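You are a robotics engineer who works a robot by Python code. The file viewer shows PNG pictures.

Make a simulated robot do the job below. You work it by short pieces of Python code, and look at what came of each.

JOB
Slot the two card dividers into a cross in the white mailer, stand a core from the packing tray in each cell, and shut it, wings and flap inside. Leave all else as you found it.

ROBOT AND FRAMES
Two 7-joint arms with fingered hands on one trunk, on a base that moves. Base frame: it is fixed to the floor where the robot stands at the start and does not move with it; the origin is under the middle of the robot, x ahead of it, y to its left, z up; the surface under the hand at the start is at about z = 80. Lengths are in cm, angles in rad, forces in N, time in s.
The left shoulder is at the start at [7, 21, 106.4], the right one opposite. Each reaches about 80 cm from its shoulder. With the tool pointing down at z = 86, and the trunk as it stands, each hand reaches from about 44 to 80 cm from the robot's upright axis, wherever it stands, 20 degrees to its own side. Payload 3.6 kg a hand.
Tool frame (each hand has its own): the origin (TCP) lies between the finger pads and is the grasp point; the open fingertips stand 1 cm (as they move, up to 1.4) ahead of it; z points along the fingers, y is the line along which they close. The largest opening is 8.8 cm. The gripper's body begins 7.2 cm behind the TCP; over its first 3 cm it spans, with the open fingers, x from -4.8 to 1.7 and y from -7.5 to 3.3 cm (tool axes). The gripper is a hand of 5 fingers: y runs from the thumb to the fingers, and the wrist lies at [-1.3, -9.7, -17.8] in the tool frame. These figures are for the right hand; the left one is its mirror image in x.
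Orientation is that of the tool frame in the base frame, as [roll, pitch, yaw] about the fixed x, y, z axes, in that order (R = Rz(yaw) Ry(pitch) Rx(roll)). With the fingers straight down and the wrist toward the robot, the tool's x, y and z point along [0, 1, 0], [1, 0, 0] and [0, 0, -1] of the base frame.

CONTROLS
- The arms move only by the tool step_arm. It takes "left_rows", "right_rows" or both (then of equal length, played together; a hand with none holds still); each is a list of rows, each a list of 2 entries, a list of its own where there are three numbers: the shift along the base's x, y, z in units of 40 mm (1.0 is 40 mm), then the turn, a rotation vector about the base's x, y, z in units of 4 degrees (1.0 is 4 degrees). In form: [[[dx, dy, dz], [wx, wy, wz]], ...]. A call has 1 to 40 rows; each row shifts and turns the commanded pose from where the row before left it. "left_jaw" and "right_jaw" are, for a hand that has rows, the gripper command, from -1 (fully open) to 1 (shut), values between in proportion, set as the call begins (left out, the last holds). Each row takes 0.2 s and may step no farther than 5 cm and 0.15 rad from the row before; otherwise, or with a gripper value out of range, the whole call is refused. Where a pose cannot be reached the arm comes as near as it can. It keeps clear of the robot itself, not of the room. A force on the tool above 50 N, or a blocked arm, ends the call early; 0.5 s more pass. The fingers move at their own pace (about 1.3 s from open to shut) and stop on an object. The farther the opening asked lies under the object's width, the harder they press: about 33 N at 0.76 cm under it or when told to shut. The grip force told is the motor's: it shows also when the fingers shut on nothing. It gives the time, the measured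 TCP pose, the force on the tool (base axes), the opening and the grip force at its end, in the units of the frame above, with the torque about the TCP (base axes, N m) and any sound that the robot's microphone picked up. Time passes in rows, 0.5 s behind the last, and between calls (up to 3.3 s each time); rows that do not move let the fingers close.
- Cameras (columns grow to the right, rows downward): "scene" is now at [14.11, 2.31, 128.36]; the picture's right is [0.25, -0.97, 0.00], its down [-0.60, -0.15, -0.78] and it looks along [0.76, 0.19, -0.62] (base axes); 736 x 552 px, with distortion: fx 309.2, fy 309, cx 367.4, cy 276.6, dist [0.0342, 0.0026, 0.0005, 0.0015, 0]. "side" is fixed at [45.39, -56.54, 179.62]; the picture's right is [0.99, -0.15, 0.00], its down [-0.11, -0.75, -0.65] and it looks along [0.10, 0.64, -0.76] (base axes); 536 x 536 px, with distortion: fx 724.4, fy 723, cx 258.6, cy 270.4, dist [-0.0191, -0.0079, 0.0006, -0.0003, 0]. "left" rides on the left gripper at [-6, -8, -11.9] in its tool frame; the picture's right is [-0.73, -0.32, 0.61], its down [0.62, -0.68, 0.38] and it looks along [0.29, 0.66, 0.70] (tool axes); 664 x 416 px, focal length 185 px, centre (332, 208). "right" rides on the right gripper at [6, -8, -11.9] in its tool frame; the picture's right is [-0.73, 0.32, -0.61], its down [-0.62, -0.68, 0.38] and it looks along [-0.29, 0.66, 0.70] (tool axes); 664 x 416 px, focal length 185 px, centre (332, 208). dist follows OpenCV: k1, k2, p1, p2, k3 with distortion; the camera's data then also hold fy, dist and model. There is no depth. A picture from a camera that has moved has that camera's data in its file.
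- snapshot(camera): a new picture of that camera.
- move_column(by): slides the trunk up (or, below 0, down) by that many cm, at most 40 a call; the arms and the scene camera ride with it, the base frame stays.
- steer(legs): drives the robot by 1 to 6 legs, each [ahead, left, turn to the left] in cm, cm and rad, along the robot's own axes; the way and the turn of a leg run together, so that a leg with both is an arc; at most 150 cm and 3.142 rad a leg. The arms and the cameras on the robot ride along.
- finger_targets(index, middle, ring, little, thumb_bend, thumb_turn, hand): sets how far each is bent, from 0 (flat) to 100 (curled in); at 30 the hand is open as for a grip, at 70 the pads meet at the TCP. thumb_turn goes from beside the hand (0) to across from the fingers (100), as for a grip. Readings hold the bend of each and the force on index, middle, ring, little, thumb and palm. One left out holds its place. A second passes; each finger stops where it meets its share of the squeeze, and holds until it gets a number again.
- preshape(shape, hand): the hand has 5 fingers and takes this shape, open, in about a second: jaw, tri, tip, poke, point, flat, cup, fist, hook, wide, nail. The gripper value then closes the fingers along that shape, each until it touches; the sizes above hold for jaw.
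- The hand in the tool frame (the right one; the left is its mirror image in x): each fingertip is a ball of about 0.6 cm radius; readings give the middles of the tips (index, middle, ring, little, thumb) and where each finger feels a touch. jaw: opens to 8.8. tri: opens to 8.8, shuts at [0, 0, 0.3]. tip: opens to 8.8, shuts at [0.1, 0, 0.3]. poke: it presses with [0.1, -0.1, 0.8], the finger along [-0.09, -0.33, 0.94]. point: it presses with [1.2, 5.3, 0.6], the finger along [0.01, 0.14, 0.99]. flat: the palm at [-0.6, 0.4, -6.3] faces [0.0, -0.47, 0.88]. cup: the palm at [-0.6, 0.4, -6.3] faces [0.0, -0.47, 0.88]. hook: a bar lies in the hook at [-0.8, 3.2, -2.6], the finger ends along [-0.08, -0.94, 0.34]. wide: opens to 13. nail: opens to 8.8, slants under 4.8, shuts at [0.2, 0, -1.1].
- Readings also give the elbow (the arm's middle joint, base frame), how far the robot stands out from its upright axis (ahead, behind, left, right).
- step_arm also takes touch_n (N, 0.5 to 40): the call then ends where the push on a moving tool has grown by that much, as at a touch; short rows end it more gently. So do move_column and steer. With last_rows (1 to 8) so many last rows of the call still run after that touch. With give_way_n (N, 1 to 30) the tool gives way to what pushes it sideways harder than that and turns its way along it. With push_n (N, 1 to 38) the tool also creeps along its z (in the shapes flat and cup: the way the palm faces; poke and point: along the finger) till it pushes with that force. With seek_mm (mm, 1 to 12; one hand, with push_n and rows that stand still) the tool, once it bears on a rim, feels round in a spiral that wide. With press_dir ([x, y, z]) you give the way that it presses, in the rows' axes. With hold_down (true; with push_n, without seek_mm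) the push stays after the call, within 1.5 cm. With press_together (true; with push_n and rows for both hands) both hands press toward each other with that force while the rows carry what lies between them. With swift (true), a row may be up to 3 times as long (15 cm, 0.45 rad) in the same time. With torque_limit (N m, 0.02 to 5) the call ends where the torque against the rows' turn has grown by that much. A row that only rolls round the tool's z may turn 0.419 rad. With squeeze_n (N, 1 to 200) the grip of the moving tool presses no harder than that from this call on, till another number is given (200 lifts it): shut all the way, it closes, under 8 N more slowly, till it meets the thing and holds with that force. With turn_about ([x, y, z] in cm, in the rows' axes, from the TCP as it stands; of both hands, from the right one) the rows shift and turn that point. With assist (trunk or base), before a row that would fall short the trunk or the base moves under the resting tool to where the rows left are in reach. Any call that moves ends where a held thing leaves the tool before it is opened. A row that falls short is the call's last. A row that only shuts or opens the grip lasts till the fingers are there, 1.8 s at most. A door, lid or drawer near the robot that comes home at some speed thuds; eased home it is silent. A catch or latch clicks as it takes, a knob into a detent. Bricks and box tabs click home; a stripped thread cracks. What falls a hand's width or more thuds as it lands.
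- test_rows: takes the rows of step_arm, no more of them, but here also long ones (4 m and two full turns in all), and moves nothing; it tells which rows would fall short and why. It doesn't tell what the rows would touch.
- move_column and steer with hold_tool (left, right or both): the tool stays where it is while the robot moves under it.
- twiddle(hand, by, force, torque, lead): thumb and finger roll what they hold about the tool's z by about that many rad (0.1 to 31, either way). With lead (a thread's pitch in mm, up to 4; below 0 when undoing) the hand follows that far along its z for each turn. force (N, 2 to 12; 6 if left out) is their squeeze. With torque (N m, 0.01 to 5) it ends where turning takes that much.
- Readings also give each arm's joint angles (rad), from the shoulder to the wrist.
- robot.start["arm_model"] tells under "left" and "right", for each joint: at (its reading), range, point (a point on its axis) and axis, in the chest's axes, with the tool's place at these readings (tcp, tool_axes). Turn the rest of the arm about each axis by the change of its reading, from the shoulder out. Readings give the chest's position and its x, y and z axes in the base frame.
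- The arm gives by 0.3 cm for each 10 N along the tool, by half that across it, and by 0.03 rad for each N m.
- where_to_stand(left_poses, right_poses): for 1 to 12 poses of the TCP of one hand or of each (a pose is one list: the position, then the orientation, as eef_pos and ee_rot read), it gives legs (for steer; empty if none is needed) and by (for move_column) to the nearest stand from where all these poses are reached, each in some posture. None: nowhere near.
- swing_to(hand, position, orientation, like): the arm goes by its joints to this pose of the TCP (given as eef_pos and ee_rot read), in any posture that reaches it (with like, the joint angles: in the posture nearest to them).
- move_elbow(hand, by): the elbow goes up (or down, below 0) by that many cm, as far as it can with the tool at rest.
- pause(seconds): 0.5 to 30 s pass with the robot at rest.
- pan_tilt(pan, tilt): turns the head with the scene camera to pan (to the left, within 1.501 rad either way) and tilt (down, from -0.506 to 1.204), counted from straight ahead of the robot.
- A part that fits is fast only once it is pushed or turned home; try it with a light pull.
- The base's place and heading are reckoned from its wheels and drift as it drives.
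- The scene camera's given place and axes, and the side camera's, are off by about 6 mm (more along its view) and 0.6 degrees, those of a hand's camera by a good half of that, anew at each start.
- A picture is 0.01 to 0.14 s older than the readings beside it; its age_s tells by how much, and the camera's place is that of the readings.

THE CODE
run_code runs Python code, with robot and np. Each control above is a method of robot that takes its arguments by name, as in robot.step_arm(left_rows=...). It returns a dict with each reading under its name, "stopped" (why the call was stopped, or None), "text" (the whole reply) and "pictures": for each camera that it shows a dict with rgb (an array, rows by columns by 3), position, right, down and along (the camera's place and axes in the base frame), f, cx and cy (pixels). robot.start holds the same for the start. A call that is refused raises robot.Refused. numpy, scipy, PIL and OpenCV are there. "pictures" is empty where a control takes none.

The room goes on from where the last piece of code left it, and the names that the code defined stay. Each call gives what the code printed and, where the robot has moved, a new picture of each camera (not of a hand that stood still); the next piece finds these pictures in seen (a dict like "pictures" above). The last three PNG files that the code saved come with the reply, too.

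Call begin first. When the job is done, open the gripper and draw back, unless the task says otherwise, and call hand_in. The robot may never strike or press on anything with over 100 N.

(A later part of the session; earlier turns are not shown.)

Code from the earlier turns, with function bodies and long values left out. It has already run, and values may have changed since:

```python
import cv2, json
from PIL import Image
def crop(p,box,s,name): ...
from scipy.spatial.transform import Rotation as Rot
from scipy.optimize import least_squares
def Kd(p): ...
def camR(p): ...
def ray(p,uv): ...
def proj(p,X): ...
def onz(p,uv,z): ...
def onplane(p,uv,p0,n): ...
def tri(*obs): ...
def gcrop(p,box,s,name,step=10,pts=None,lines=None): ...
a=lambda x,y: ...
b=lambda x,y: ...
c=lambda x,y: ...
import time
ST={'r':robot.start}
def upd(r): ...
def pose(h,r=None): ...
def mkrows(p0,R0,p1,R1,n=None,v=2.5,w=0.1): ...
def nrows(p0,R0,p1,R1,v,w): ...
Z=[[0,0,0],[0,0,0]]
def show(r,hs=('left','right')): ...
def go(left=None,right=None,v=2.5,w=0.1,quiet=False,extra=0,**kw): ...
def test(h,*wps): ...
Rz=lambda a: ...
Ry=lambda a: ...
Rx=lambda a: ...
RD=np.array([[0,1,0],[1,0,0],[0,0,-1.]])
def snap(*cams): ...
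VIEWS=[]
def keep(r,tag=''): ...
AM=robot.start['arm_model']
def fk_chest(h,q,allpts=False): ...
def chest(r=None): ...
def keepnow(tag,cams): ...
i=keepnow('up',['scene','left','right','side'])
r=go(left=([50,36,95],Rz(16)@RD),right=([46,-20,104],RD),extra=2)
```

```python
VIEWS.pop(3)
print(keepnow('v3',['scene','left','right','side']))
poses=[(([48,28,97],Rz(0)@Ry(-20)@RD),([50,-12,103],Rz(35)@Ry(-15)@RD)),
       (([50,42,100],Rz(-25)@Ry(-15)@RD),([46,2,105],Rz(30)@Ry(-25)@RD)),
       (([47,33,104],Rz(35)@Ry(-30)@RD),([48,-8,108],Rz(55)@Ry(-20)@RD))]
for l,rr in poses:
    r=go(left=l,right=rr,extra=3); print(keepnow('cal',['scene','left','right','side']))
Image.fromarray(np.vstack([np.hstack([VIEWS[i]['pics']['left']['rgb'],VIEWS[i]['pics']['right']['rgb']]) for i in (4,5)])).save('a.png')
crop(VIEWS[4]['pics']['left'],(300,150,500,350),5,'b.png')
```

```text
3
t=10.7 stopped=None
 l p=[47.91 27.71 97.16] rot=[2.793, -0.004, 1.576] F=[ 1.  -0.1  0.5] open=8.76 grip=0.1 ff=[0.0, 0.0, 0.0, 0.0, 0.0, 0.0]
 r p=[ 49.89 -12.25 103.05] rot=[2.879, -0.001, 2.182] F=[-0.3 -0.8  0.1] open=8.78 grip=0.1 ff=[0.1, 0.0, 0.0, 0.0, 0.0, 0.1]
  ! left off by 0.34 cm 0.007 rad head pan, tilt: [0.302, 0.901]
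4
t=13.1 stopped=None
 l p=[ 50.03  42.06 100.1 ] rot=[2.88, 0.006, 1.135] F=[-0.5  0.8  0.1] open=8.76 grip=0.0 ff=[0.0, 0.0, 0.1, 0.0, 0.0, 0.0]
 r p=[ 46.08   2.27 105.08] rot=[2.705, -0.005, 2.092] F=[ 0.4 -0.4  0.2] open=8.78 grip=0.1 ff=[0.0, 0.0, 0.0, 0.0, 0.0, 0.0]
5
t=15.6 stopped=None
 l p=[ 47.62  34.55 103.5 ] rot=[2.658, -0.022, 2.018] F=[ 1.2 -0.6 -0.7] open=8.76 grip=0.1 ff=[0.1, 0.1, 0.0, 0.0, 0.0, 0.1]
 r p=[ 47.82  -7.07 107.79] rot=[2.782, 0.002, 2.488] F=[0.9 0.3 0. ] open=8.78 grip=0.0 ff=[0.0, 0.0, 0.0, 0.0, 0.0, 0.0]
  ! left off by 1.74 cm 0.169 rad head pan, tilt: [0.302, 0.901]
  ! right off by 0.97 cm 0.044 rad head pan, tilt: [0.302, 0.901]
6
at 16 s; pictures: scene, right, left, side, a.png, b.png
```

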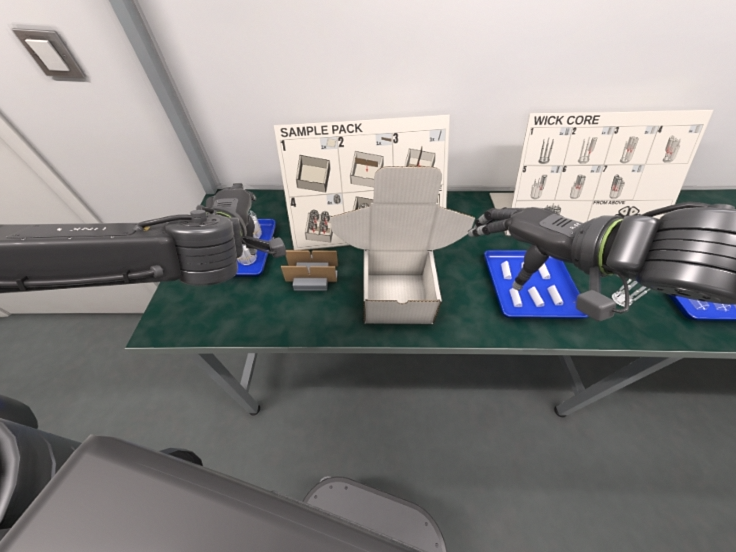

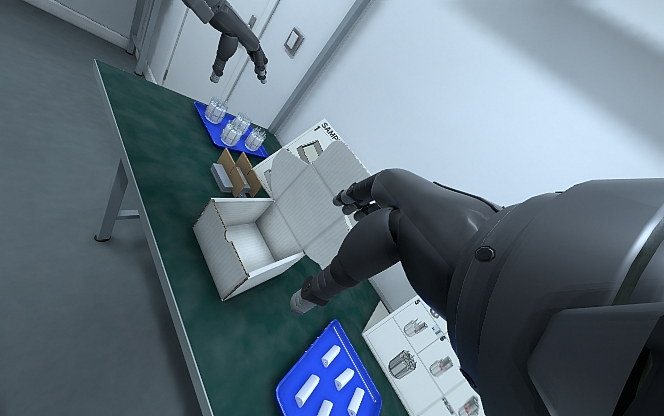

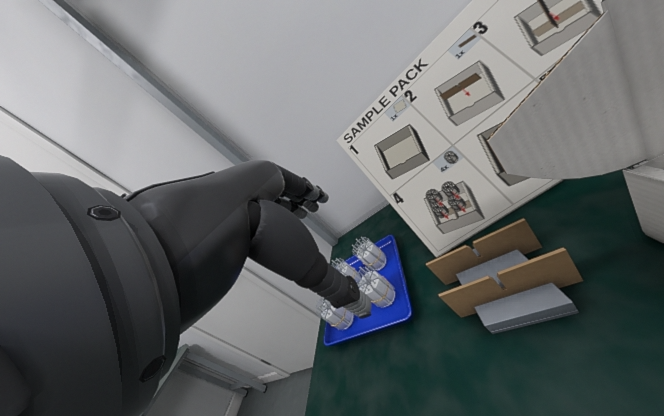

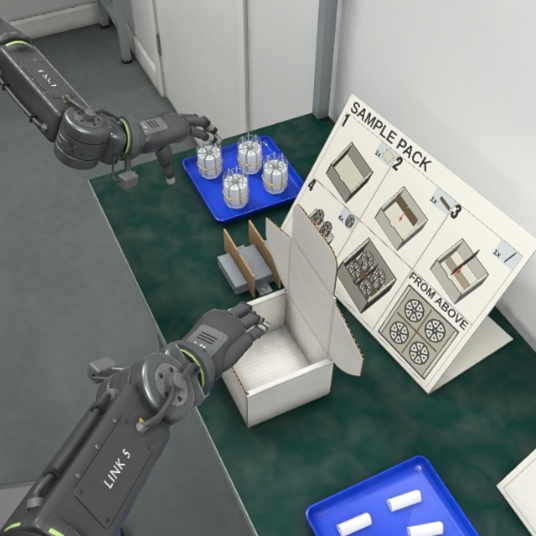

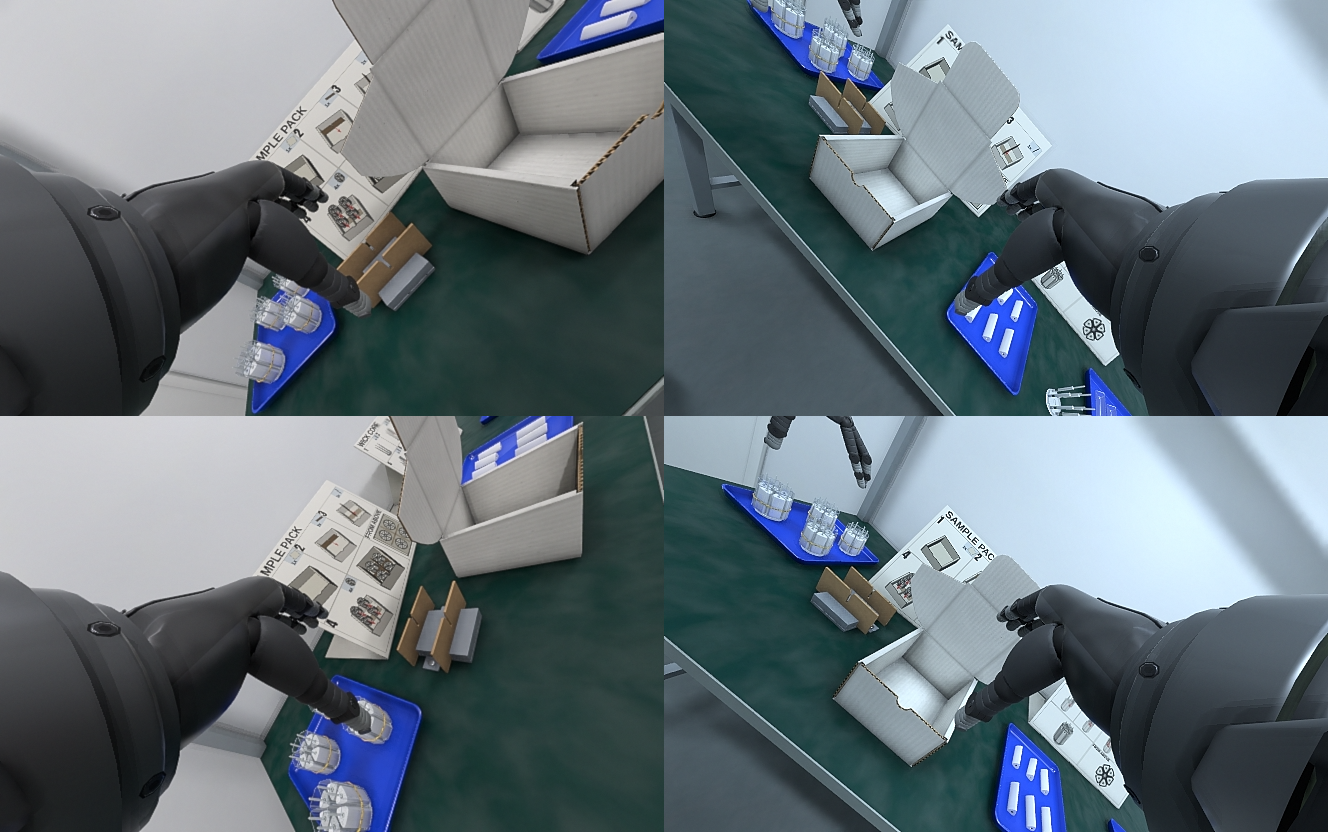

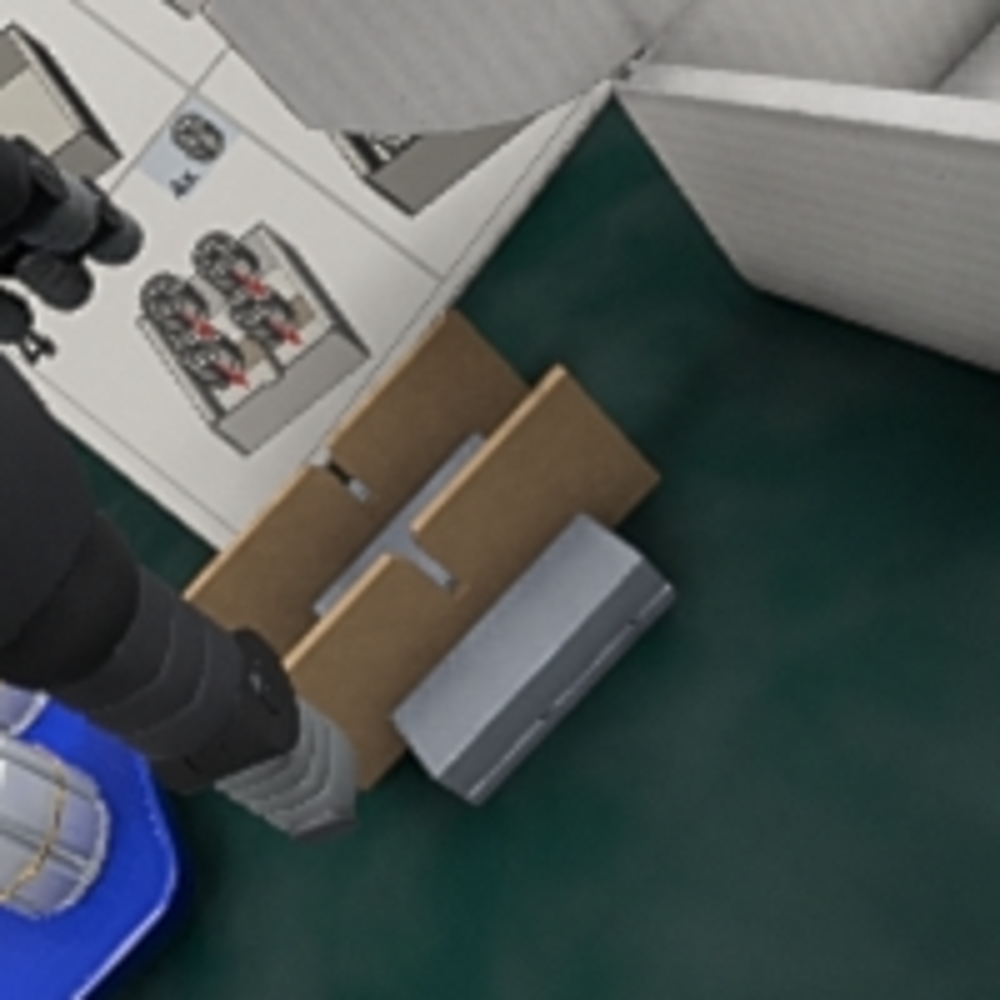

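```python
V=VIEWS
TL=tri((V[2]['pics']['left'],(383,29)) ,(V[0]['pics']['scene'],(249,156)),(V[6]['pics']['left'],(337,141)))
print(TL)
TL=tri((V[2]['pics']['scene'],(273,120)),(V[0]['pics']['side'],(352,95)),(V[6]['pics']['left'],(337,141)),(V[3]['pics']['left'],(214,56)));print(TL)
BL=tri((V[1]['pics']['left'],(360,221)),(V[6]['pics']['left'],(436,256)),(V[3]['pics']['left'],(370,201)),(V[2]['pics']['left'],(386,239)));print(BL)
TR=tri((V[2]['pics']['left'],(383,29)),(V[2]['pics']['scene'],(450,110)),(V[2]['pics']['right'],(304,53)));print(TR)
o=BL[0]; ex=TR[0]-TL[0]; ex/=np.linalg.norm(ex); ey=TL[0]-BL[0]; ey-=ex*(ey@ex); ey/=np.linalg.norm(ey)
print(ex,ey,np.degrees(np.arctan2(ex[1],ex[0]))+90)
def rect(p,o,ex,ey,xr,yr,s):
    xs=np.arange(xr[0],xr[1],1/s); ys=np.arange(yr[1],yr[0],-1/s)
    X=o+xs[None,:,None]*ex+ys[:,None,None]*ey
    Xc=(X.reshape(-1,3)-p['position'])@camR(p).T
    z=np.maximum(Xc[:,2],1e-3); x=Xc[:,0]/z; y=Xc[:,1]/z
    K,d=Kd(p); r2=np.minimum(x*x+y*y,20); k=1+d[0]*r2+d[1]*r2*r2
    xd=x*k+2*d[2]*x*y+d[3]*(r2+2*x*x); yd=y*k+d[2]*(r2+2*y*y)+2*d[3]*x*y
    u=(K[0,0]*xd+K[0,2]).reshape(len(ys),len(xs)).astype(np.float32); v=(K[1,1]*yd+K[1,2]).reshape(len(ys),len(xs)).astype(np.float32)
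    return cv2.remap(p['rgb'],u,v,cv2.INTER_CUBIC)
ims=[rect(V[i]['pics'][cn],o,ex,ey,(-2,44),(-2,34),7) for cn in ('left','right','scene') for i in (0,2,3,6)]
ims[-2]=rect(V[3]['pics']['side'],o,ex,ey,(-2,44),(-2,34),7)
Image.fromarray(np.vstack([np.hstack(ims[i*4:i*4+4]) for i in range(3)])).save('a.png')
```

```text
(array([ 48.4 ,  25.63, 116.34]), array([7.89, 0.31, 7.66]))
(array([ 75.97,  43.39, 106.23]), array([1.25, 1.41, 0.1 , 0.67]))
Traceback (most recent call last):
  File "code7", line 6, in <module>
    BL=tri((V[1]['pics']['left'],(360,221)),(V[6]['pics']['left'],(436,256)),(V[3]['pics']['left'],(370,201)),(V[2]['pics']['left'],(386,239)));print(BL)
            ~~~~~~~~~~~~^^^^^^^^
KeyError: 'left'
at 16 s; pictures: none, as the robot has not moved
```

```python
BL=tri((V[6]['pics']['left'],(436,256)),(V[3]['pics']['left'],(370,201)),(V[2]['pics']['left'],(386,239)));print(BL)
TR=tri((V[2]['pics']['left'],(383,29)),(V[2]['pics']['scene'],(450,110)),(V[2]['pics']['right'],(304,53)));print(TR)
o=BL[0]; ex=TR[0]-TL[0]; ex/=np.linalg.norm(ex); ey=TL[0]-BL[0]; ey-=ex*(ey@ex); ey/=np.linalg.norm(ey)
print(ex,ey,np.degrees(np.arctan2(ex[1],ex[0]))+90)
def projn(p,X):
    Xc=(np.asarray(X,float).reshape(-1,3)-p['position'])@camR(p).T
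    z=np.maximum(Xc[:,2],1e-3); x=Xc[:,0]/z; y=Xc[:,1]/z
    K,d=Kd(p); r2=np.minimum(x*x+y*y,20); k=1+d[0]*r2+d[1]*r2*r2
    xd=x*k+2*d[2]*x*y+d[3]*(r2+2*x*x); yd=y*k+d[2]*(r2+2*y*y)+2*d[3]*x*y
    return np.stack([K[0,0]*xd+K[0,2],K[1,1]*yd+K[1,2]],1)
def rect(p,o,ex,ey,xr,yr,s):
    xs=np.arange(xr[0],xr[1],1/s); ys=np.arange(yr[1],yr[0],-1/s)
    X=o+xs[None,:,None]*ex+ys[:,None,None]*ey
    uv=projn(p,X).reshape(len(ys),len(xs),2).astype(np.float32)
    return cv2.remap(p['rgb'],uv[...,0],uv[...,1],cv2.INTER_CUBIC)
ims=[rect(V[i]['pics'][cn],o,ex,ey,(-2,44),(-2,34),7) for cn in ('left','right','scene') for i in (0,2,3,6)]
ims[-2]=rect(V[3]['pics']['side'],o,ex,ey,(-2,44),(-2,34),7)
Image.fromarray(np.vstack([np.hstack(ims[i*4:i*4+4]) for i in range(3)])).save('a.png')
```

```text
(array([62.38, 37.11, 80.19]), array([0.11, 0.1 , 0.18]))
(array([ 92.69,   5.86, 106.61]), array([0.28, 0.86, 0.64]))
[ 0.41 -0.91  0.01] [0.45 0.21 0.87] 24.00995368377758
at 16 s; pictures: a.png
```

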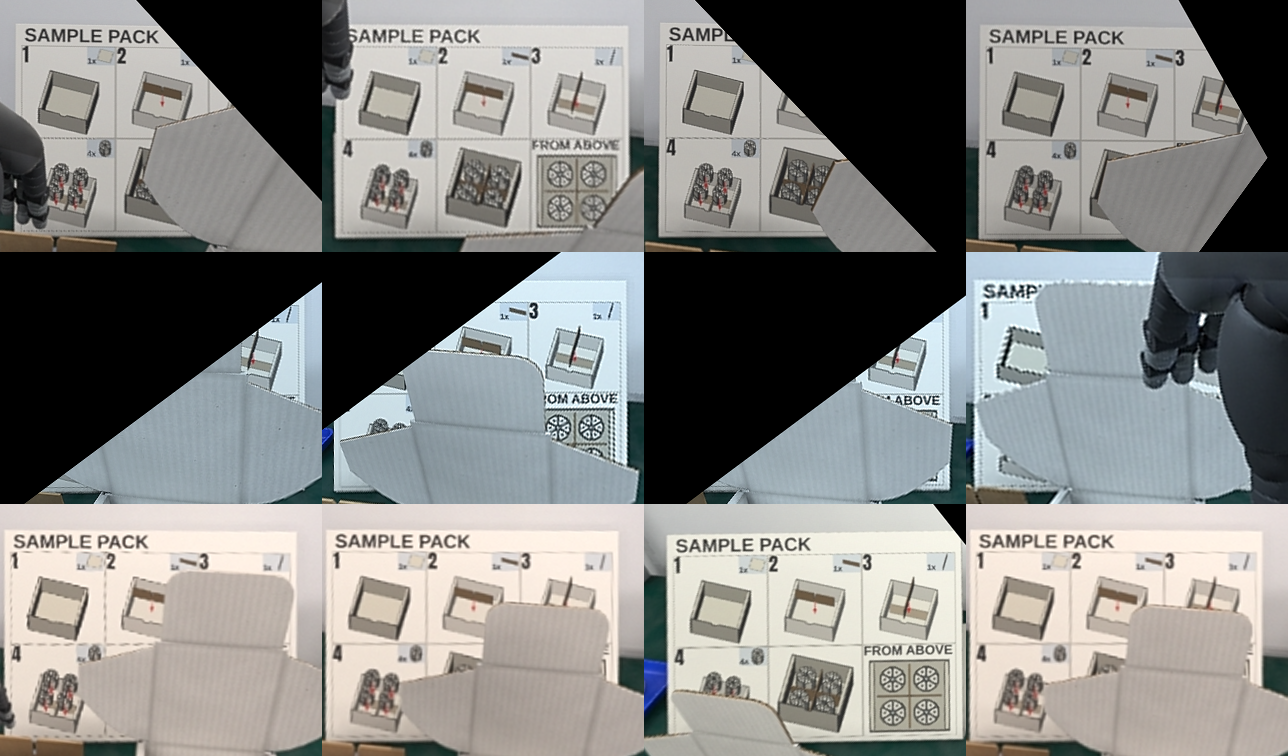

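```python
CAL={c:np.zeros(6) for c in ('left','right','scene','side')}
def fix(p,cn,cal=None):
    k=(CAL[cn] if cal is None else cal); Rc=camR(p)
    U,_,Vt=np.linalg.svd(Rc); Rc=U@Vt
    q=dict(p); q['position']=np.array(p['position'])+Rc.T@k[:3]
    Rn=Rot.from_rotvec(k[3:]).as_matrix().T@Rc
    q['right'],q['down'],q['along']=Rn; return q
def G(i,cn): return fix(VIEWS[i]['pics'][cn],cn)
gray=lambda im:cv2.cvtColor(im,cv2.COLOR_RGB2GRAY).astype(np.float32)
def match_plane(o,ex,ey,xr,yr,ref,views,s=8,half=2.0,srch=1.6,step=3.0,thr=0.8,minstd=12,hp=0):
    def prep(p):
        g=gray(rect(p,o,ex,ey,xr,yr,s)); 
        if hp: g=cv2.GaussianBlur(g,(0,0),1.5)-cv2.GaussianBlur(g,(0,0),hp)
        else: g=cv2.GaussianBlur(g,(0,0),1.2)
        return g
    g0=prep(G(*ref)); H=int(half*s); Sr=int(srch*s)
    gs={v:prep(G(*v)) for v in views if v!=ref}
    toX=lambda cx,cy:o+(xr[0]+cx/s)*ex+(yr[1]-cy/s)*ey
    out=[]
    for cy in range(H+Sr,g0.shape[0]-H-Sr,int(step*s)):
        for cx in range(H+Sr,g0.shape[1]-H-Sr,int(step*s)):
            T=g0[cy-H:cy+H+1,cx-H:cx+H+1]
            if T.std()<minstd: continue
            gx=np.gradient(T,axis=1);gy=np.gradient(T,axis=0)
            ev=np.linalg.eigvalsh([[(gx*gx).sum(),(gx*gy).sum()],[(gx*gy).sum(),(gy*gy).sum()]])
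            if ev[0]<0.2*ev[1]: continue
            X=toX(cx,cy); obs=[(ref,projn(G(*ref),X)[0])]
            for v,g in gs.items():
                W=g[cy-H-Sr:cy+H+Sr+1,cx-H-Sr:cx+H+Sr+1]
                m=cv2.matchTemplate(W,T,cv2.TM_CCOEFF_NORMED); j,i=np.unravel_index(m.argmax(),m.shape)
                if m[j,i]<thr or i in(0,2*Sr) or j in(0,2*Sr): continue
                dx=0.5*(m[j,i-1]-m[j,i+1])/(m[j,i-1]-2*m[j,i]+m[j,i+1]); dy=0.5*(m[j-1,i]-m[j+1,i])/(m[j-1,i]-2*m[j,i]+m[j+1,i])
                obs.append((v,projn(G(*v),toX(cx+i-Sr+dx,cy+j-Sr+dy))[0]))
            if len(obs)>=3: out.append((X,obs))
    return out
vs=[(i,c) for i in (0,2,3,4,5,6) for c in ('left','right')]+[(0,'scene'),(3,'scene'),(6,'scene'),(3,'side')]
B1=(o,ex,ey)
tr=match_plane(*B1,(-2,44),(-2,34),(2,'left'),vs)+match_plane(*B1,(-1,44),(-1,34),(3,'side'),vs)
print(len(tr),sum(len(t[1]) for t in tr))
# board 2
TL2=tri((V[2]['pics']['right'],(358,105)),(V[3]['pics']['right'],(384,54)),(V[3]['pics']['scene'],(532,107)))
BL2=tri((V[2]['pics']['right'],(305,184)),(V[3]['pics']['right'],(318,152)),(V[0]['pics']['right'],(344,172)),(V[3]['pics']['scene'],(508,231)))
TR2=tri((V[3]['pics']['right'],(461,146)),(V[0]['pics']['right'],(491,160)),(V[3]['pics']['scene'],(717,104)))
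print(TL2,BL2,TR2)
e1=TR2[0]-TL2[0]; e1/=np.linalg.norm(e1); e2=TL2[0]-BL2[0]; e2-=e1*(e2@e1); e2/=np.linalg.norm(e2)
B2=(BL2[0],e1,e2)
tr2=match_plane(*B2,(-2,44),(-2,34),(3,'scene'),vs,srch=2.2,thr=0.75,half=2.5); print(len(tr2),sum(len(t[1]) for t in tr2))
from collections import Counter
print(Counter(v for t in tr+tr2 for v,_ in t[1]))
```

```text
125 742
(array([101.84, -12.53, 105.36]), array([0.29, 0.39, 0.42])) (array([ 85.5 , -16.75,  79.77]), array([0.18, 0.31, 0.7 , 0.71])) (array([108.3 , -50.62, 106.66]), array([0.59, 0.27, 0.84]))
67 349
Counter({(2, 'left'): 122, (5, 'left'): 107, (3, 'side'): 106, (6, 'left'): 98, (3, 'scene'): 74, (0, 'left'): 71, (4, 'left'): 67, (0, 'scene'): 64, (3, 'right'): 64, (6, 'scene'): 63, (2, 'right'): 59, (0, 'right'): 57, (3, 'left'): 53, (5, 'right'): 41, (6, 'right'): 23, (4, 'right'): 22})
at 16 s; pictures: none, as the robot has not moved
```

```python
gcrop(V[4]['pics']['left'],(330,20,664,310),4,'a.png',20)
gcrop(V[3]['pics']['right'],(0,0,300,210),4,'b.png',20)
gcrop(V[3]['pics']['side'],(195,195,375,435),5,'c.png',20)
```

```text
at 16 s; pictures: a.png, b.png, c.png
```

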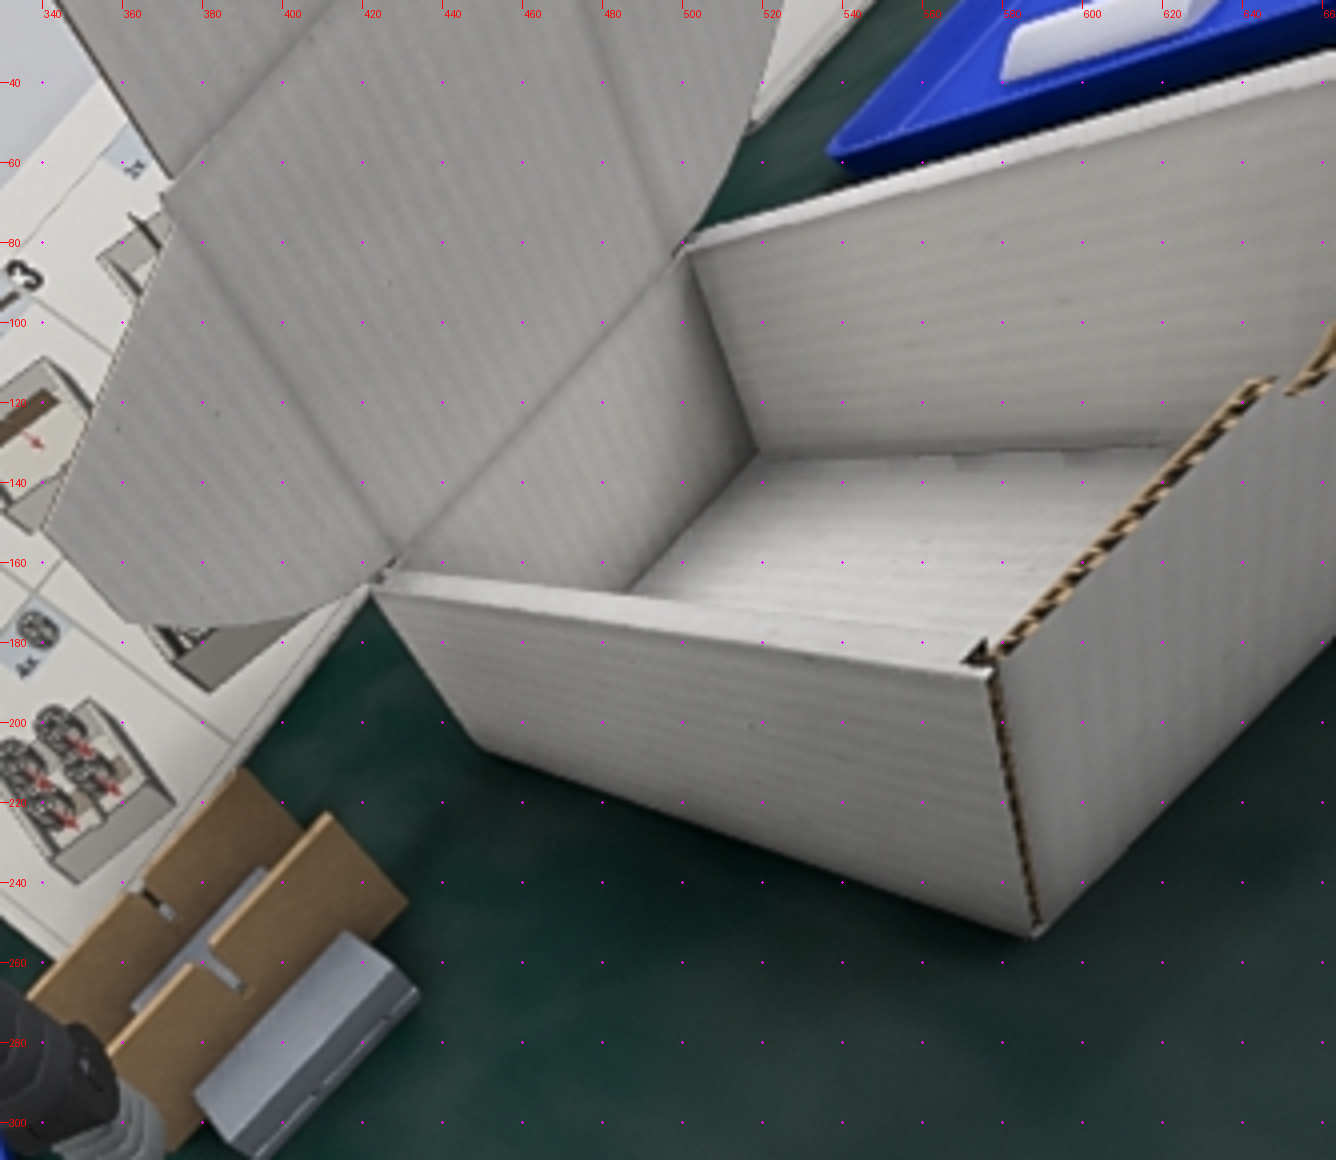

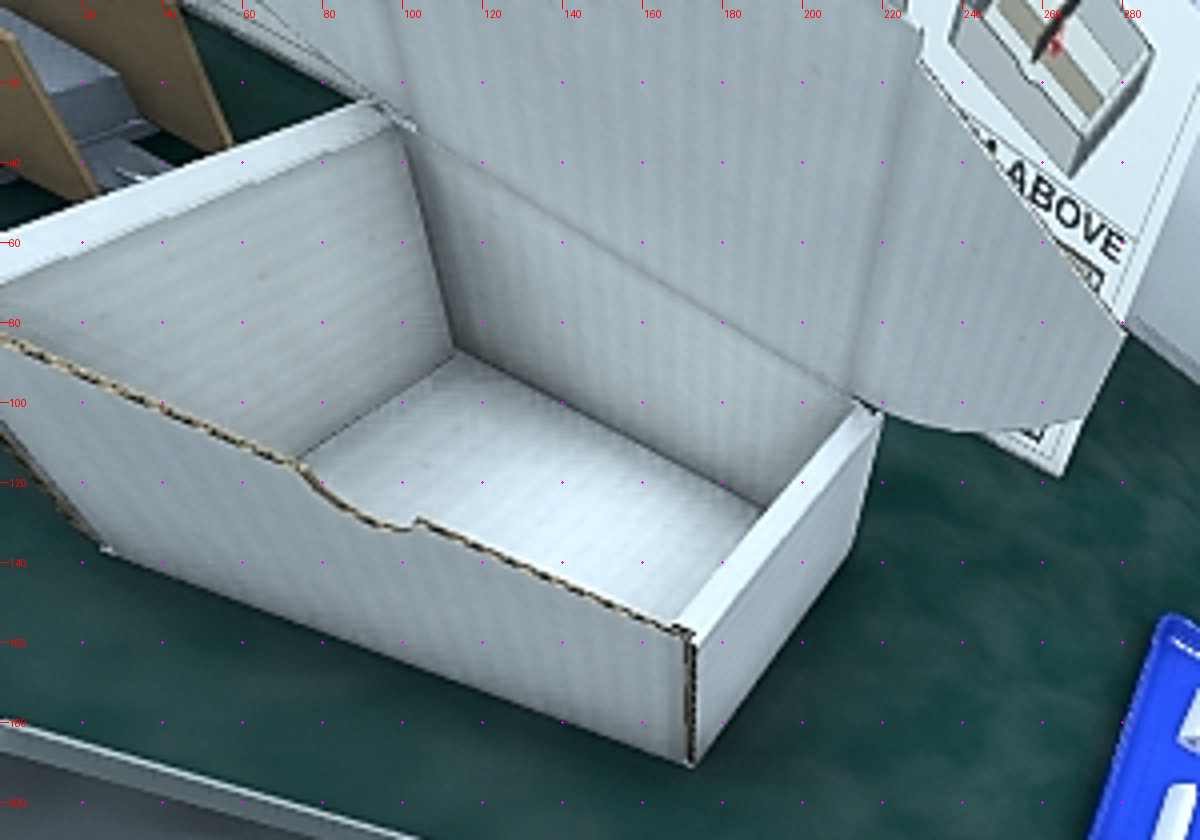

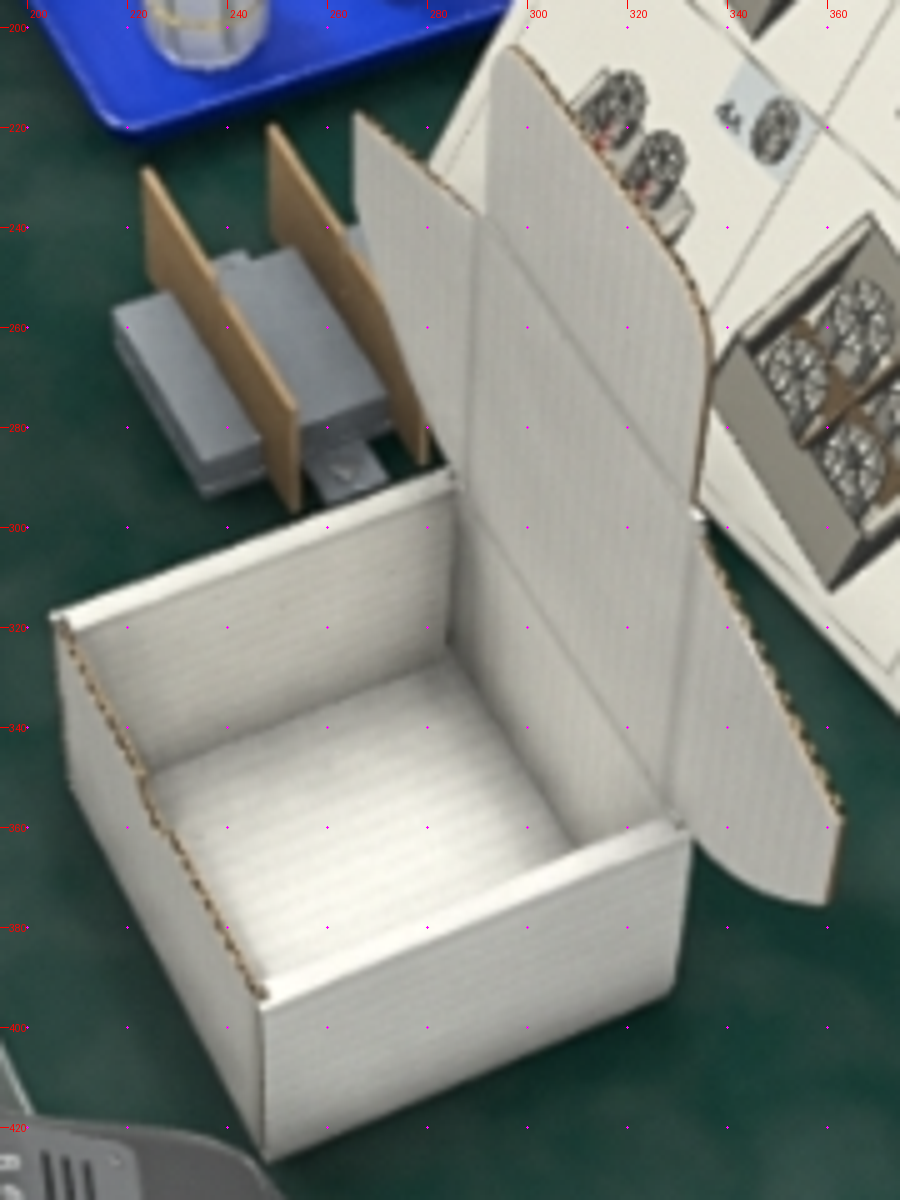

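```python
from scipy.sparse import lil_matrix
def cp(box,s): return lambda x,y:(box[0]+x/s-.5,box[1]+y/s-.5)
a=cp((330,20),4); b=cp((0,0),4); c=cp((195,195),5)
MAN={
'FLb':[((4,'left'),a(1035,940)),((3,'right'),b(105,552)),((3,'side'),c(70,790))],
'FRb':[((3,'right'),b(692,768)),((3,'side'),c(268,1163))],
'BRb':[((3,'right'),b(852,550)),((3,'side'),c(673,990))],
'BRt':[((3,'right'),b(882,415)),((3,'side'),c(692,828))],
'FRt':[((3,'right'),b(697,640)),((3,'side'),c(262,1003))],
'FLt':[((4,'left'),a(992,675)),((3,'side'),c(52,611))],
'BLt':[((4,'left'),a(370,590)),((3,'right'),b(368,99)),((3,'side'),c(448,466))],
'inBL':[((3,'right'),b(455,347)),((3,'side'),c(450,645))],
'wingL':[((4,'left'),a(42,527)),((3,'side'),c(356,113))],
'wingR':[((3,'right'),b(1126,332)),((3,'side'),c(843,815))],
'wingR2':[((3,'right'),b(1085,418)),((3,'side'),c(827,905))],
'd1Rt':[((4,'left'),a(328,814)),((3,'right'),b(10,35)),((3,'side'),c(294,410))],
'd1Rb':[((4,'left'),a(408,903)),((3,'right'),b(95,197)),((3,'side'),c(296,513))],
}
def ba(tracks,wts,cams=('left','right','scene','side'),pervw=True):
    views=sorted({v for X,obs in tracks for v,_ in obs})
    vi={v:i for i,v in enumerate(views)}
    ob=[(ti,vi[v],uv[0],uv[1],wts[ti]) for ti,(X,obs) in enumerate(tracks) for v,uv in obs]; ob=np.array(ob)
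    T=ob[:,0].astype(int);Vv=ob[:,1].astype(int)
    nc=6*len(cams); nv=6*len(views)
    sig={'left':[.35]*3+[.006]*3,'right':[.35]*3+[.006]*3,'scene':[.7]*3+[.011]*3,'side':[.9]*3+[.011]*3}
    sv=np.array([.04]*3+[.001]*3)
    def res(x):
        X=x[nc+nv:].reshape(-1,3); r=np.zeros((len(ob),2))
        for v,i in vi.items():
            m=Vv==i; k=x[6*cams.index(v[1]):][:6]+x[nc+6*i:][:6]
            r[m]=projn(fix(VIEWS[v[0]]['pics'][v[1]],v[1],k),X[T[m]])-ob[m,2:4]
        r*=ob[:,4:5]
        return np.concatenate([r.ravel()]+[x[6*j:6*j+6]/np.array(sig[cn]) for j,cn in enumerate(cams)]+[(x[nc:nc+nv].reshape(-1,6)/sv).ravel()])
    x0=np.concatenate([CAL[cn] for cn in cams]+[np.zeros(nv)]+[t[0] for t in tracks])
    J=lil_matrix((2*len(ob)+nc+nv,len(x0)),dtype=int)
    for k in range(len(ob)):
        j=cams.index(views[Vv[k]][1])
        J[2*k:2*k+2,6*j:6*j+6]=1; J[2*k:2*k+2,nc+6*Vv[k]:nc+6*Vv[k]+6]=1; J[2*k:2*k+2,nc+nv+3*T[k]:nc+nv+3*T[k]+3]=1
    for k in range(nc+nv): J[2*len(ob)+k,k]=1
    s=least_squares(res,x0,jac_sparsity=J,loss='soft_l1',f_scale=1.5,x_scale='jac',max_nfev=60,tr_options=dict(atol=1e-10,btol=1e-10,maxiter=3000))
    r=np.linalg.norm(res(s.x)[:2*len(ob)].reshape(-1,2),axis=1)/ob[:,4]
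    for j,cn in enumerate(cams):
        CAL[cn]=s.x[6*j:6*j+6].copy(); print(cn,CAL[cn][:3],np.degrees(CAL[cn][3:]))
    for v,i in vi.items(): print(v,'med %.2f'%np.median(r[Vv==i]),s.x[nc+6*i:][:3],np.degrees(s.x[nc+6*i+3:][:3]))
    return s.x[nc+nv:].reshape(-1,3)
mt=[(tri(*[(G(*v),uv) for v,uv in obs])[0],obs) for obs in MAN.values()]
t0=time.time()
X=ba(tr+tr2+mt,[2.5]*(len(tr)+len(tr2))+[2]*len(mt)); print(time.time()-t0)
for k,x in zip(MAN,X[-len(mt):]): print(k,x,tri(*[(G(*v),uv) for v,uv in MAN[k]])[1])
```

```text
left [0.44 0.47 0.5 ] [ 0.02 -0.04 -0.37]
right [ 0.1   0.32 -0.22] [-0.17  0.04  0.04]
scene [-0.21 -0.09  0.14] [-0.25  0.99  0.09]
side [-0.41  0.09 -0.11] [ 0.46 -0.24  0.19]
(0, 'left') med 0.09 [-0.    0.05 -0.09] [ 0.02 -0.03 -0.  ]
(0, 'right') med 0.06 [-0.   -0.04 -0.02] [ 0.12 -0.    0.01]
(0, 'scene') med 0.10 [ 0.02 -0.    0.03] [-0.01  0.02 -0.01]
(2, 'left') med 0.07 [ 0.01 -0.01  0.02] [-0.02 -0.01  0.01]
(2, 'right') med 0.09 [ 0.02 -0.    0.02] [ 0.01  0.04 -0.02]
(3, 'left') med 0.11 [-0.04  0.04  0.08] [-0.1  -0.04 -0.02]
(3, 'right') med 0.07 [ 0.01  0.01 -0.04] [0.01 0.01 0.04]
(3, 'scene') med 0.04 [-0.01  0.   -0.01] [ 0.   -0.01  0.  ]
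(3, 'side') med 0.08 [-0.  0. -0.] [ 0. -0.  0.]
(4, 'left') med 0.10 [ 0.05 -0.01 -0.01] [0.01 0.05 0.02]
(4, 'right') med 0.11 [-0.02  0.02  0.03] [-0.03 -0.06  0.02]
(5, 'left') med 0.07 [ 0.   -0.03  0.01] [0.03 0.03 0.02]
(5, 'right') med 0.08 [-0.01  0.    0.  ] [-0.02 -0.02 -0.05]
(6, 'left') med 0.08 [-0.01 -0.03 -0.01] [ 0.03  0.01 -0.03]
(6, 'right') med 0.07 [ 0.01  0.02 -0.  ] [-0.06  0.03 -0.  ]
(6, 'scene') med 0.05 [-0.01  0.   -0.01] [ 0.01 -0.01  0.  ]
5.238000392913818
FLb [46.48 12.6  79.46] [0.06 0.01 0.06]
FRb [51.   -2.21 79.41] [0.03 0.03]
BRb [64.55  1.63 79.94] [0.01 0.01]
BRt [64.54  1.76 88.85] [0.06 0.06]
FRt [50.97 -2.34 89.05] [0.03 0.03]
FLt [46.31 12.71 88.98] [0.05 0.05]
BLt [59.9  16.83 88.78] [0.11 0.09 0.1 ]
inBL [59.9  15.93 79.96] [0.12 0.12]
wingL [57.75 23.36 98.9 ] [0.06 0.06]
wingR [66.45 -4.89 98.89] [0.04 0.04]
wingR2 [66.42 -4.97 94.69] [0.01 0.01]
d1Rt [55.57 22.62 85.74] [0.1  0.03 0.07]
d1Rb [55.28 22.63 80.44] [0.15 0.3  0.23]
at 16 s; pictures: none, as the robot has not moved
```

```python
def tips(h,r=None):
    r=r or ST['r']; p,Rm=pose(h,r); return p+np.array(r[h+'_fingertips'])@Rm.T
from PIL import ImageDraw
def tipcrop(p,T,s=6,half=40):
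    uv=projn(p,T); c0=uv.mean(0).astype(int); box=(c0[0]-half,c0[1]-half,c0[0]+half,c0[1]+half)
    im=Image.fromarray(p['rgb']).crop(box).resize((2*half*s,)*2,Image.BICUBIC); d=ImageDraw.Draw(im)
    for X,q in zip(T,uv):
        rad=0.6*p['f']/((X-p['position'])@p['along'])*s; x,y=(q+0.5-box[:2])*s
        d.ellipse([x-rad,y-rad,x+rad,y+rad],outline=(255,0,0))
    return np.array(im.resize((420,420)))
r5=V[5]['r']; r2=V[2]['r']; r3=V[3]['r']
ims=[tipcrop(G(2,'left'),tips('left',r2)[:4],8,26),tipcrop(G(2,'left'),tips('left',r2)[4:],8,26),tipcrop(G(5,'right'),tips('left',r5),4,65),
     tipcrop(G(2,'right'),tips('right',r2)[:4],8,26),tipcrop(G(2,'right'),tips('right',r2)[4:],8,26),tipcrop(G(2,'scene'),tips('right',r2),5,45),
     tipcrop(G(2,'side'),tips('left',r2),5,50),tipcrop(G(2,'side'),tips('right',r2)[:4],8,26),tipcrop(G(2,'scene'),tips('left',r2),5,45)]
Image.fromarray(np.vstack([np.hstack(ims[i*3:i*3+3]) for i in range(3)])).save('a.png')
```

```text
at 16 s; pictures: a.png
```

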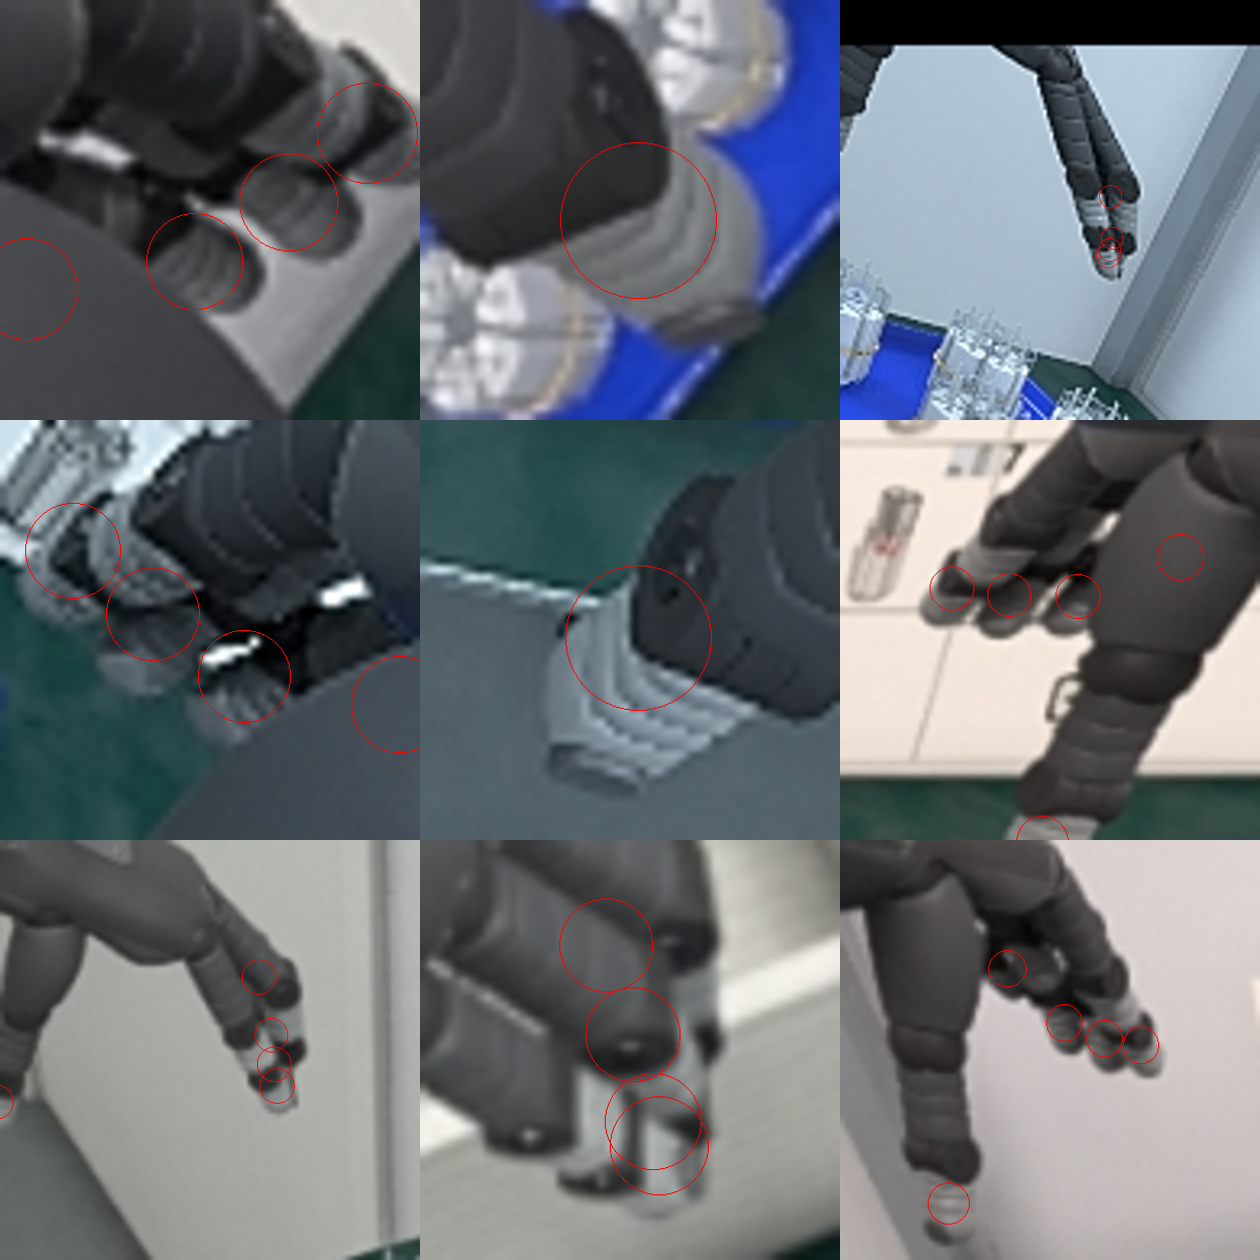

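```python
def fkfast(h):
    m=AM[h]; P=np.array(m['point'],float); A=np.array(m['axis'],float); A/=np.linalg.norm(A,axis=1)[:,None]
    q0=np.array(m['at']); tcp=np.array(m['tcp'],float); U,_,Vt=np.linalg.svd(np.array(m['tool_axes']).T); RT=U@Vt
    Ks=[np.array([[0,-a[2],a[1]],[a[2],0,-a[0]],[-a[1],a[0],0]]) for a in A]; K2=[k@k for k in Ks]; I=np.eye(3)
    def f(q):
        Rm=I;t=np.zeros(3);pts=np.zeros((7,3));ax=np.zeros((7,3))
        for i in range(7):
            pts[i]=Rm@P[i]+t; ax[i]=Rm@A[i]; d=q[i]-q0[i]
            Ri=I+np.sin(d)*Ks[i]+(1-np.cos(d))*K2[i]; t=Rm@(P[i]-Ri@P[i])+t; Rm=Rm@Ri
        return Rm@tcp+t,Rm@RT,pts,ax
    return f
FK={h:fkfast(h) for h in ('left','right')}
LIM={h:np.array(AM[h]['range']) for h in FK}
def ik(h,p,Rm,q=None,ch=None,it=80,center=True):
    c0,Rc=ch or chest(); p=Rc.T@(np.array(p,float)-c0); Rm=Rc.T@Rm
    q=np.array(ST['r'][h+'_joint angles'] if q is None else q,float); lo,hi=LIM[h].T
    for k in range(it):
        pp,RR,pts,ax=FK[h](q)
        e=np.concatenate([(p-pp)/30,cv2.Rodrigues(Rm@RR.T)[0][:,0]])
        J=np.vstack([np.cross(ax,pp-pts).T/30,ax.T])
        g=(np.exp(-(q-lo)/0.25)-np.exp(-(hi-q)/0.25))*0.15 if center and k<it-12 else np.zeros(7)
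        free=np.ones(7)
        for _ in range(2):
            Jf=J*free; Ji=Jf.T@np.linalg.inv(Jf@Jf.T+1e-4*np.eye(6))
            dq=Ji@e+(np.eye(7)-Ji@Jf)@(g*free)
            free=free*~(((q<=lo+1e-6)&(dq<0))|((q>=hi-1e-6)&(dq>0)))
        n=np.abs(dq).max()
        if n>0.3: dq*=0.3/n
        q=np.clip(q+dq,lo,hi)
    pp,RR,pts,ax=FK[h](q)
    return dict(q=q,ep=np.linalg.norm(pp-p),ea=np.linalg.norm(cv2.Rodrigues(Rm@RR.T)[0]),m=np.minimum(q-lo,hi-q).min(),pts=c0+pts@Rc.T)
def iks(h,p,Rm,**k):
    s=ik(h,p,Rm,**k); print(h,np.array(p),'err %.2f %.3f margin %.2f'%(s['ep'],s['ea'],s['m']),'q',s['q'],'elbow',s['pts'][3],'wrist',s['pts'][5]); return s
print(ST['r']['left_joint angles'],ST['r']['right_joint angles'],ST['r']['chest position'])
cand=[(([48,46,100],Rz(-70)@RD),([50,-14,102],Rz(80)@RD)),
      (([46,52,98],Rz(-40)@Rx(-35)@RD),([46,-16,100],Rz(50)@Rx(35)@RD)),
      (([50,44,102],Rz(0)@Rx(35)@Ry(-20)@RD),([50,-10,104],Rz(10)@Rx(-35)@Ry(-20)@RD)),
      (([50,30,112],Rz(-40)@Ry(-55)@RD),([54,-4,114],Rz(50)@Ry(-55)@RD))]
for l,rr in cand: iks('left',*l); iks('right',*rr)
test('left',*[c_[0] for c_ in cand]); test('right',*[c_[1] for c_ in cand])
```

```text
[1.546, 1.419, -1.829, 2.421, 0.204, -1.412, 1.676] [2.122, 0.915, -2.229, 2.203, 0.995, -0.298, 0.831] [0.2, 0.01, 121.59]
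left [ 48  46 100] err 0.00 0.000 margin 0.11 q [ 1.63  1.32 -1.79  1.23  2.29 -1.31 -1.45] elbow [ 17.4   49.95 121.66] wrist [ 45.87  55.53 117.79]
right [ 50 -14 102] err 0.00 0.000 margin 0.56 q [ 1.85  0.87 -2.01  1.75 -0.97  0.81  2.34] elbow [ 28.31 -42.74 126.49] wrist [ 49.56 -23.76 119.78]
left [46 52 98] err 2.41 0.091 margin 0.00 q [ 1.77  1.2  -2.36  0.84  2.86 -1.41 -1.17] elbow [ 20.14  48.81 122.19] wrist [ 43.34  63.78 112.5 ]
right [ 46 -16 100] err 0.00 0.000 margin 0.37 q [ 1.78  1.01 -2.1   1.73 -0.6   0.79  2.63] elbow [ 25.4  -45.64 124.03] wrist [ 48.37 -30.64 113.85]
left [ 50  44 102] err 0.00 0.000 margin 0.35 q [ 1.38  1.55 -1.66  2.16  0.25 -0.95  0.83] elbow [ 10.23  51.59 120.72] wrist [ 34.81  37.35 113.7 ]
right [ 50 -10 104] err 0.00 0.000 margin 0.07 q [ 2.23  0.16 -2.45  2.24  0.72 -1.35  1.81] elbow [ 32.42 -24.19 138.64] wrist [ 33.89  -6.08 115.7 ]
left [ 50  30 112] err 0.00 0.000 margin 0.52 q [ 1.6   1.63 -1.84  2.    0.55  0.4   0.89] elbow [  7.99  51.76 120.88] wrist [ 35.39  43.9  114.27]
right [ 54  -4 114] err 0.00 0.000 margin 0.44 q [ 1.16  0.95 -1.26  2.07  0.02 -0.21  1.32] elbow [ 25.7  -44.44 114.4 ] wrist [ 42.03 -20.23 116.27]
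left hand would fall short: row 2 (row 2: joint 5, 6 at its end (1 is at the shoulder); short by 3.1 cm and 0.367 rad; another posture of the arm reaches the last pose; with assist the robot looks for a place from which the rows are in reach)
left fingertips at the last pose, as now bent (base frame): [[51.9, 27.7, 115.7], [52.9, 28.7, 115.8], [53.6, 29.9, 115.9], [53.4, 31.8, 116.7], [47.8, 31.8, 107.7]]
every row is in reach
right fingertips at the last pose, as now bent (base frame): [[55.6, -1.4, 117.8], [56.7, -2.2, 117.9], [57.6, -3.3, 118.0], [57.7, -5.2, 118.8], [52.3, -6.2, 109.8]]
at 16 s; pictures: scene, side
```

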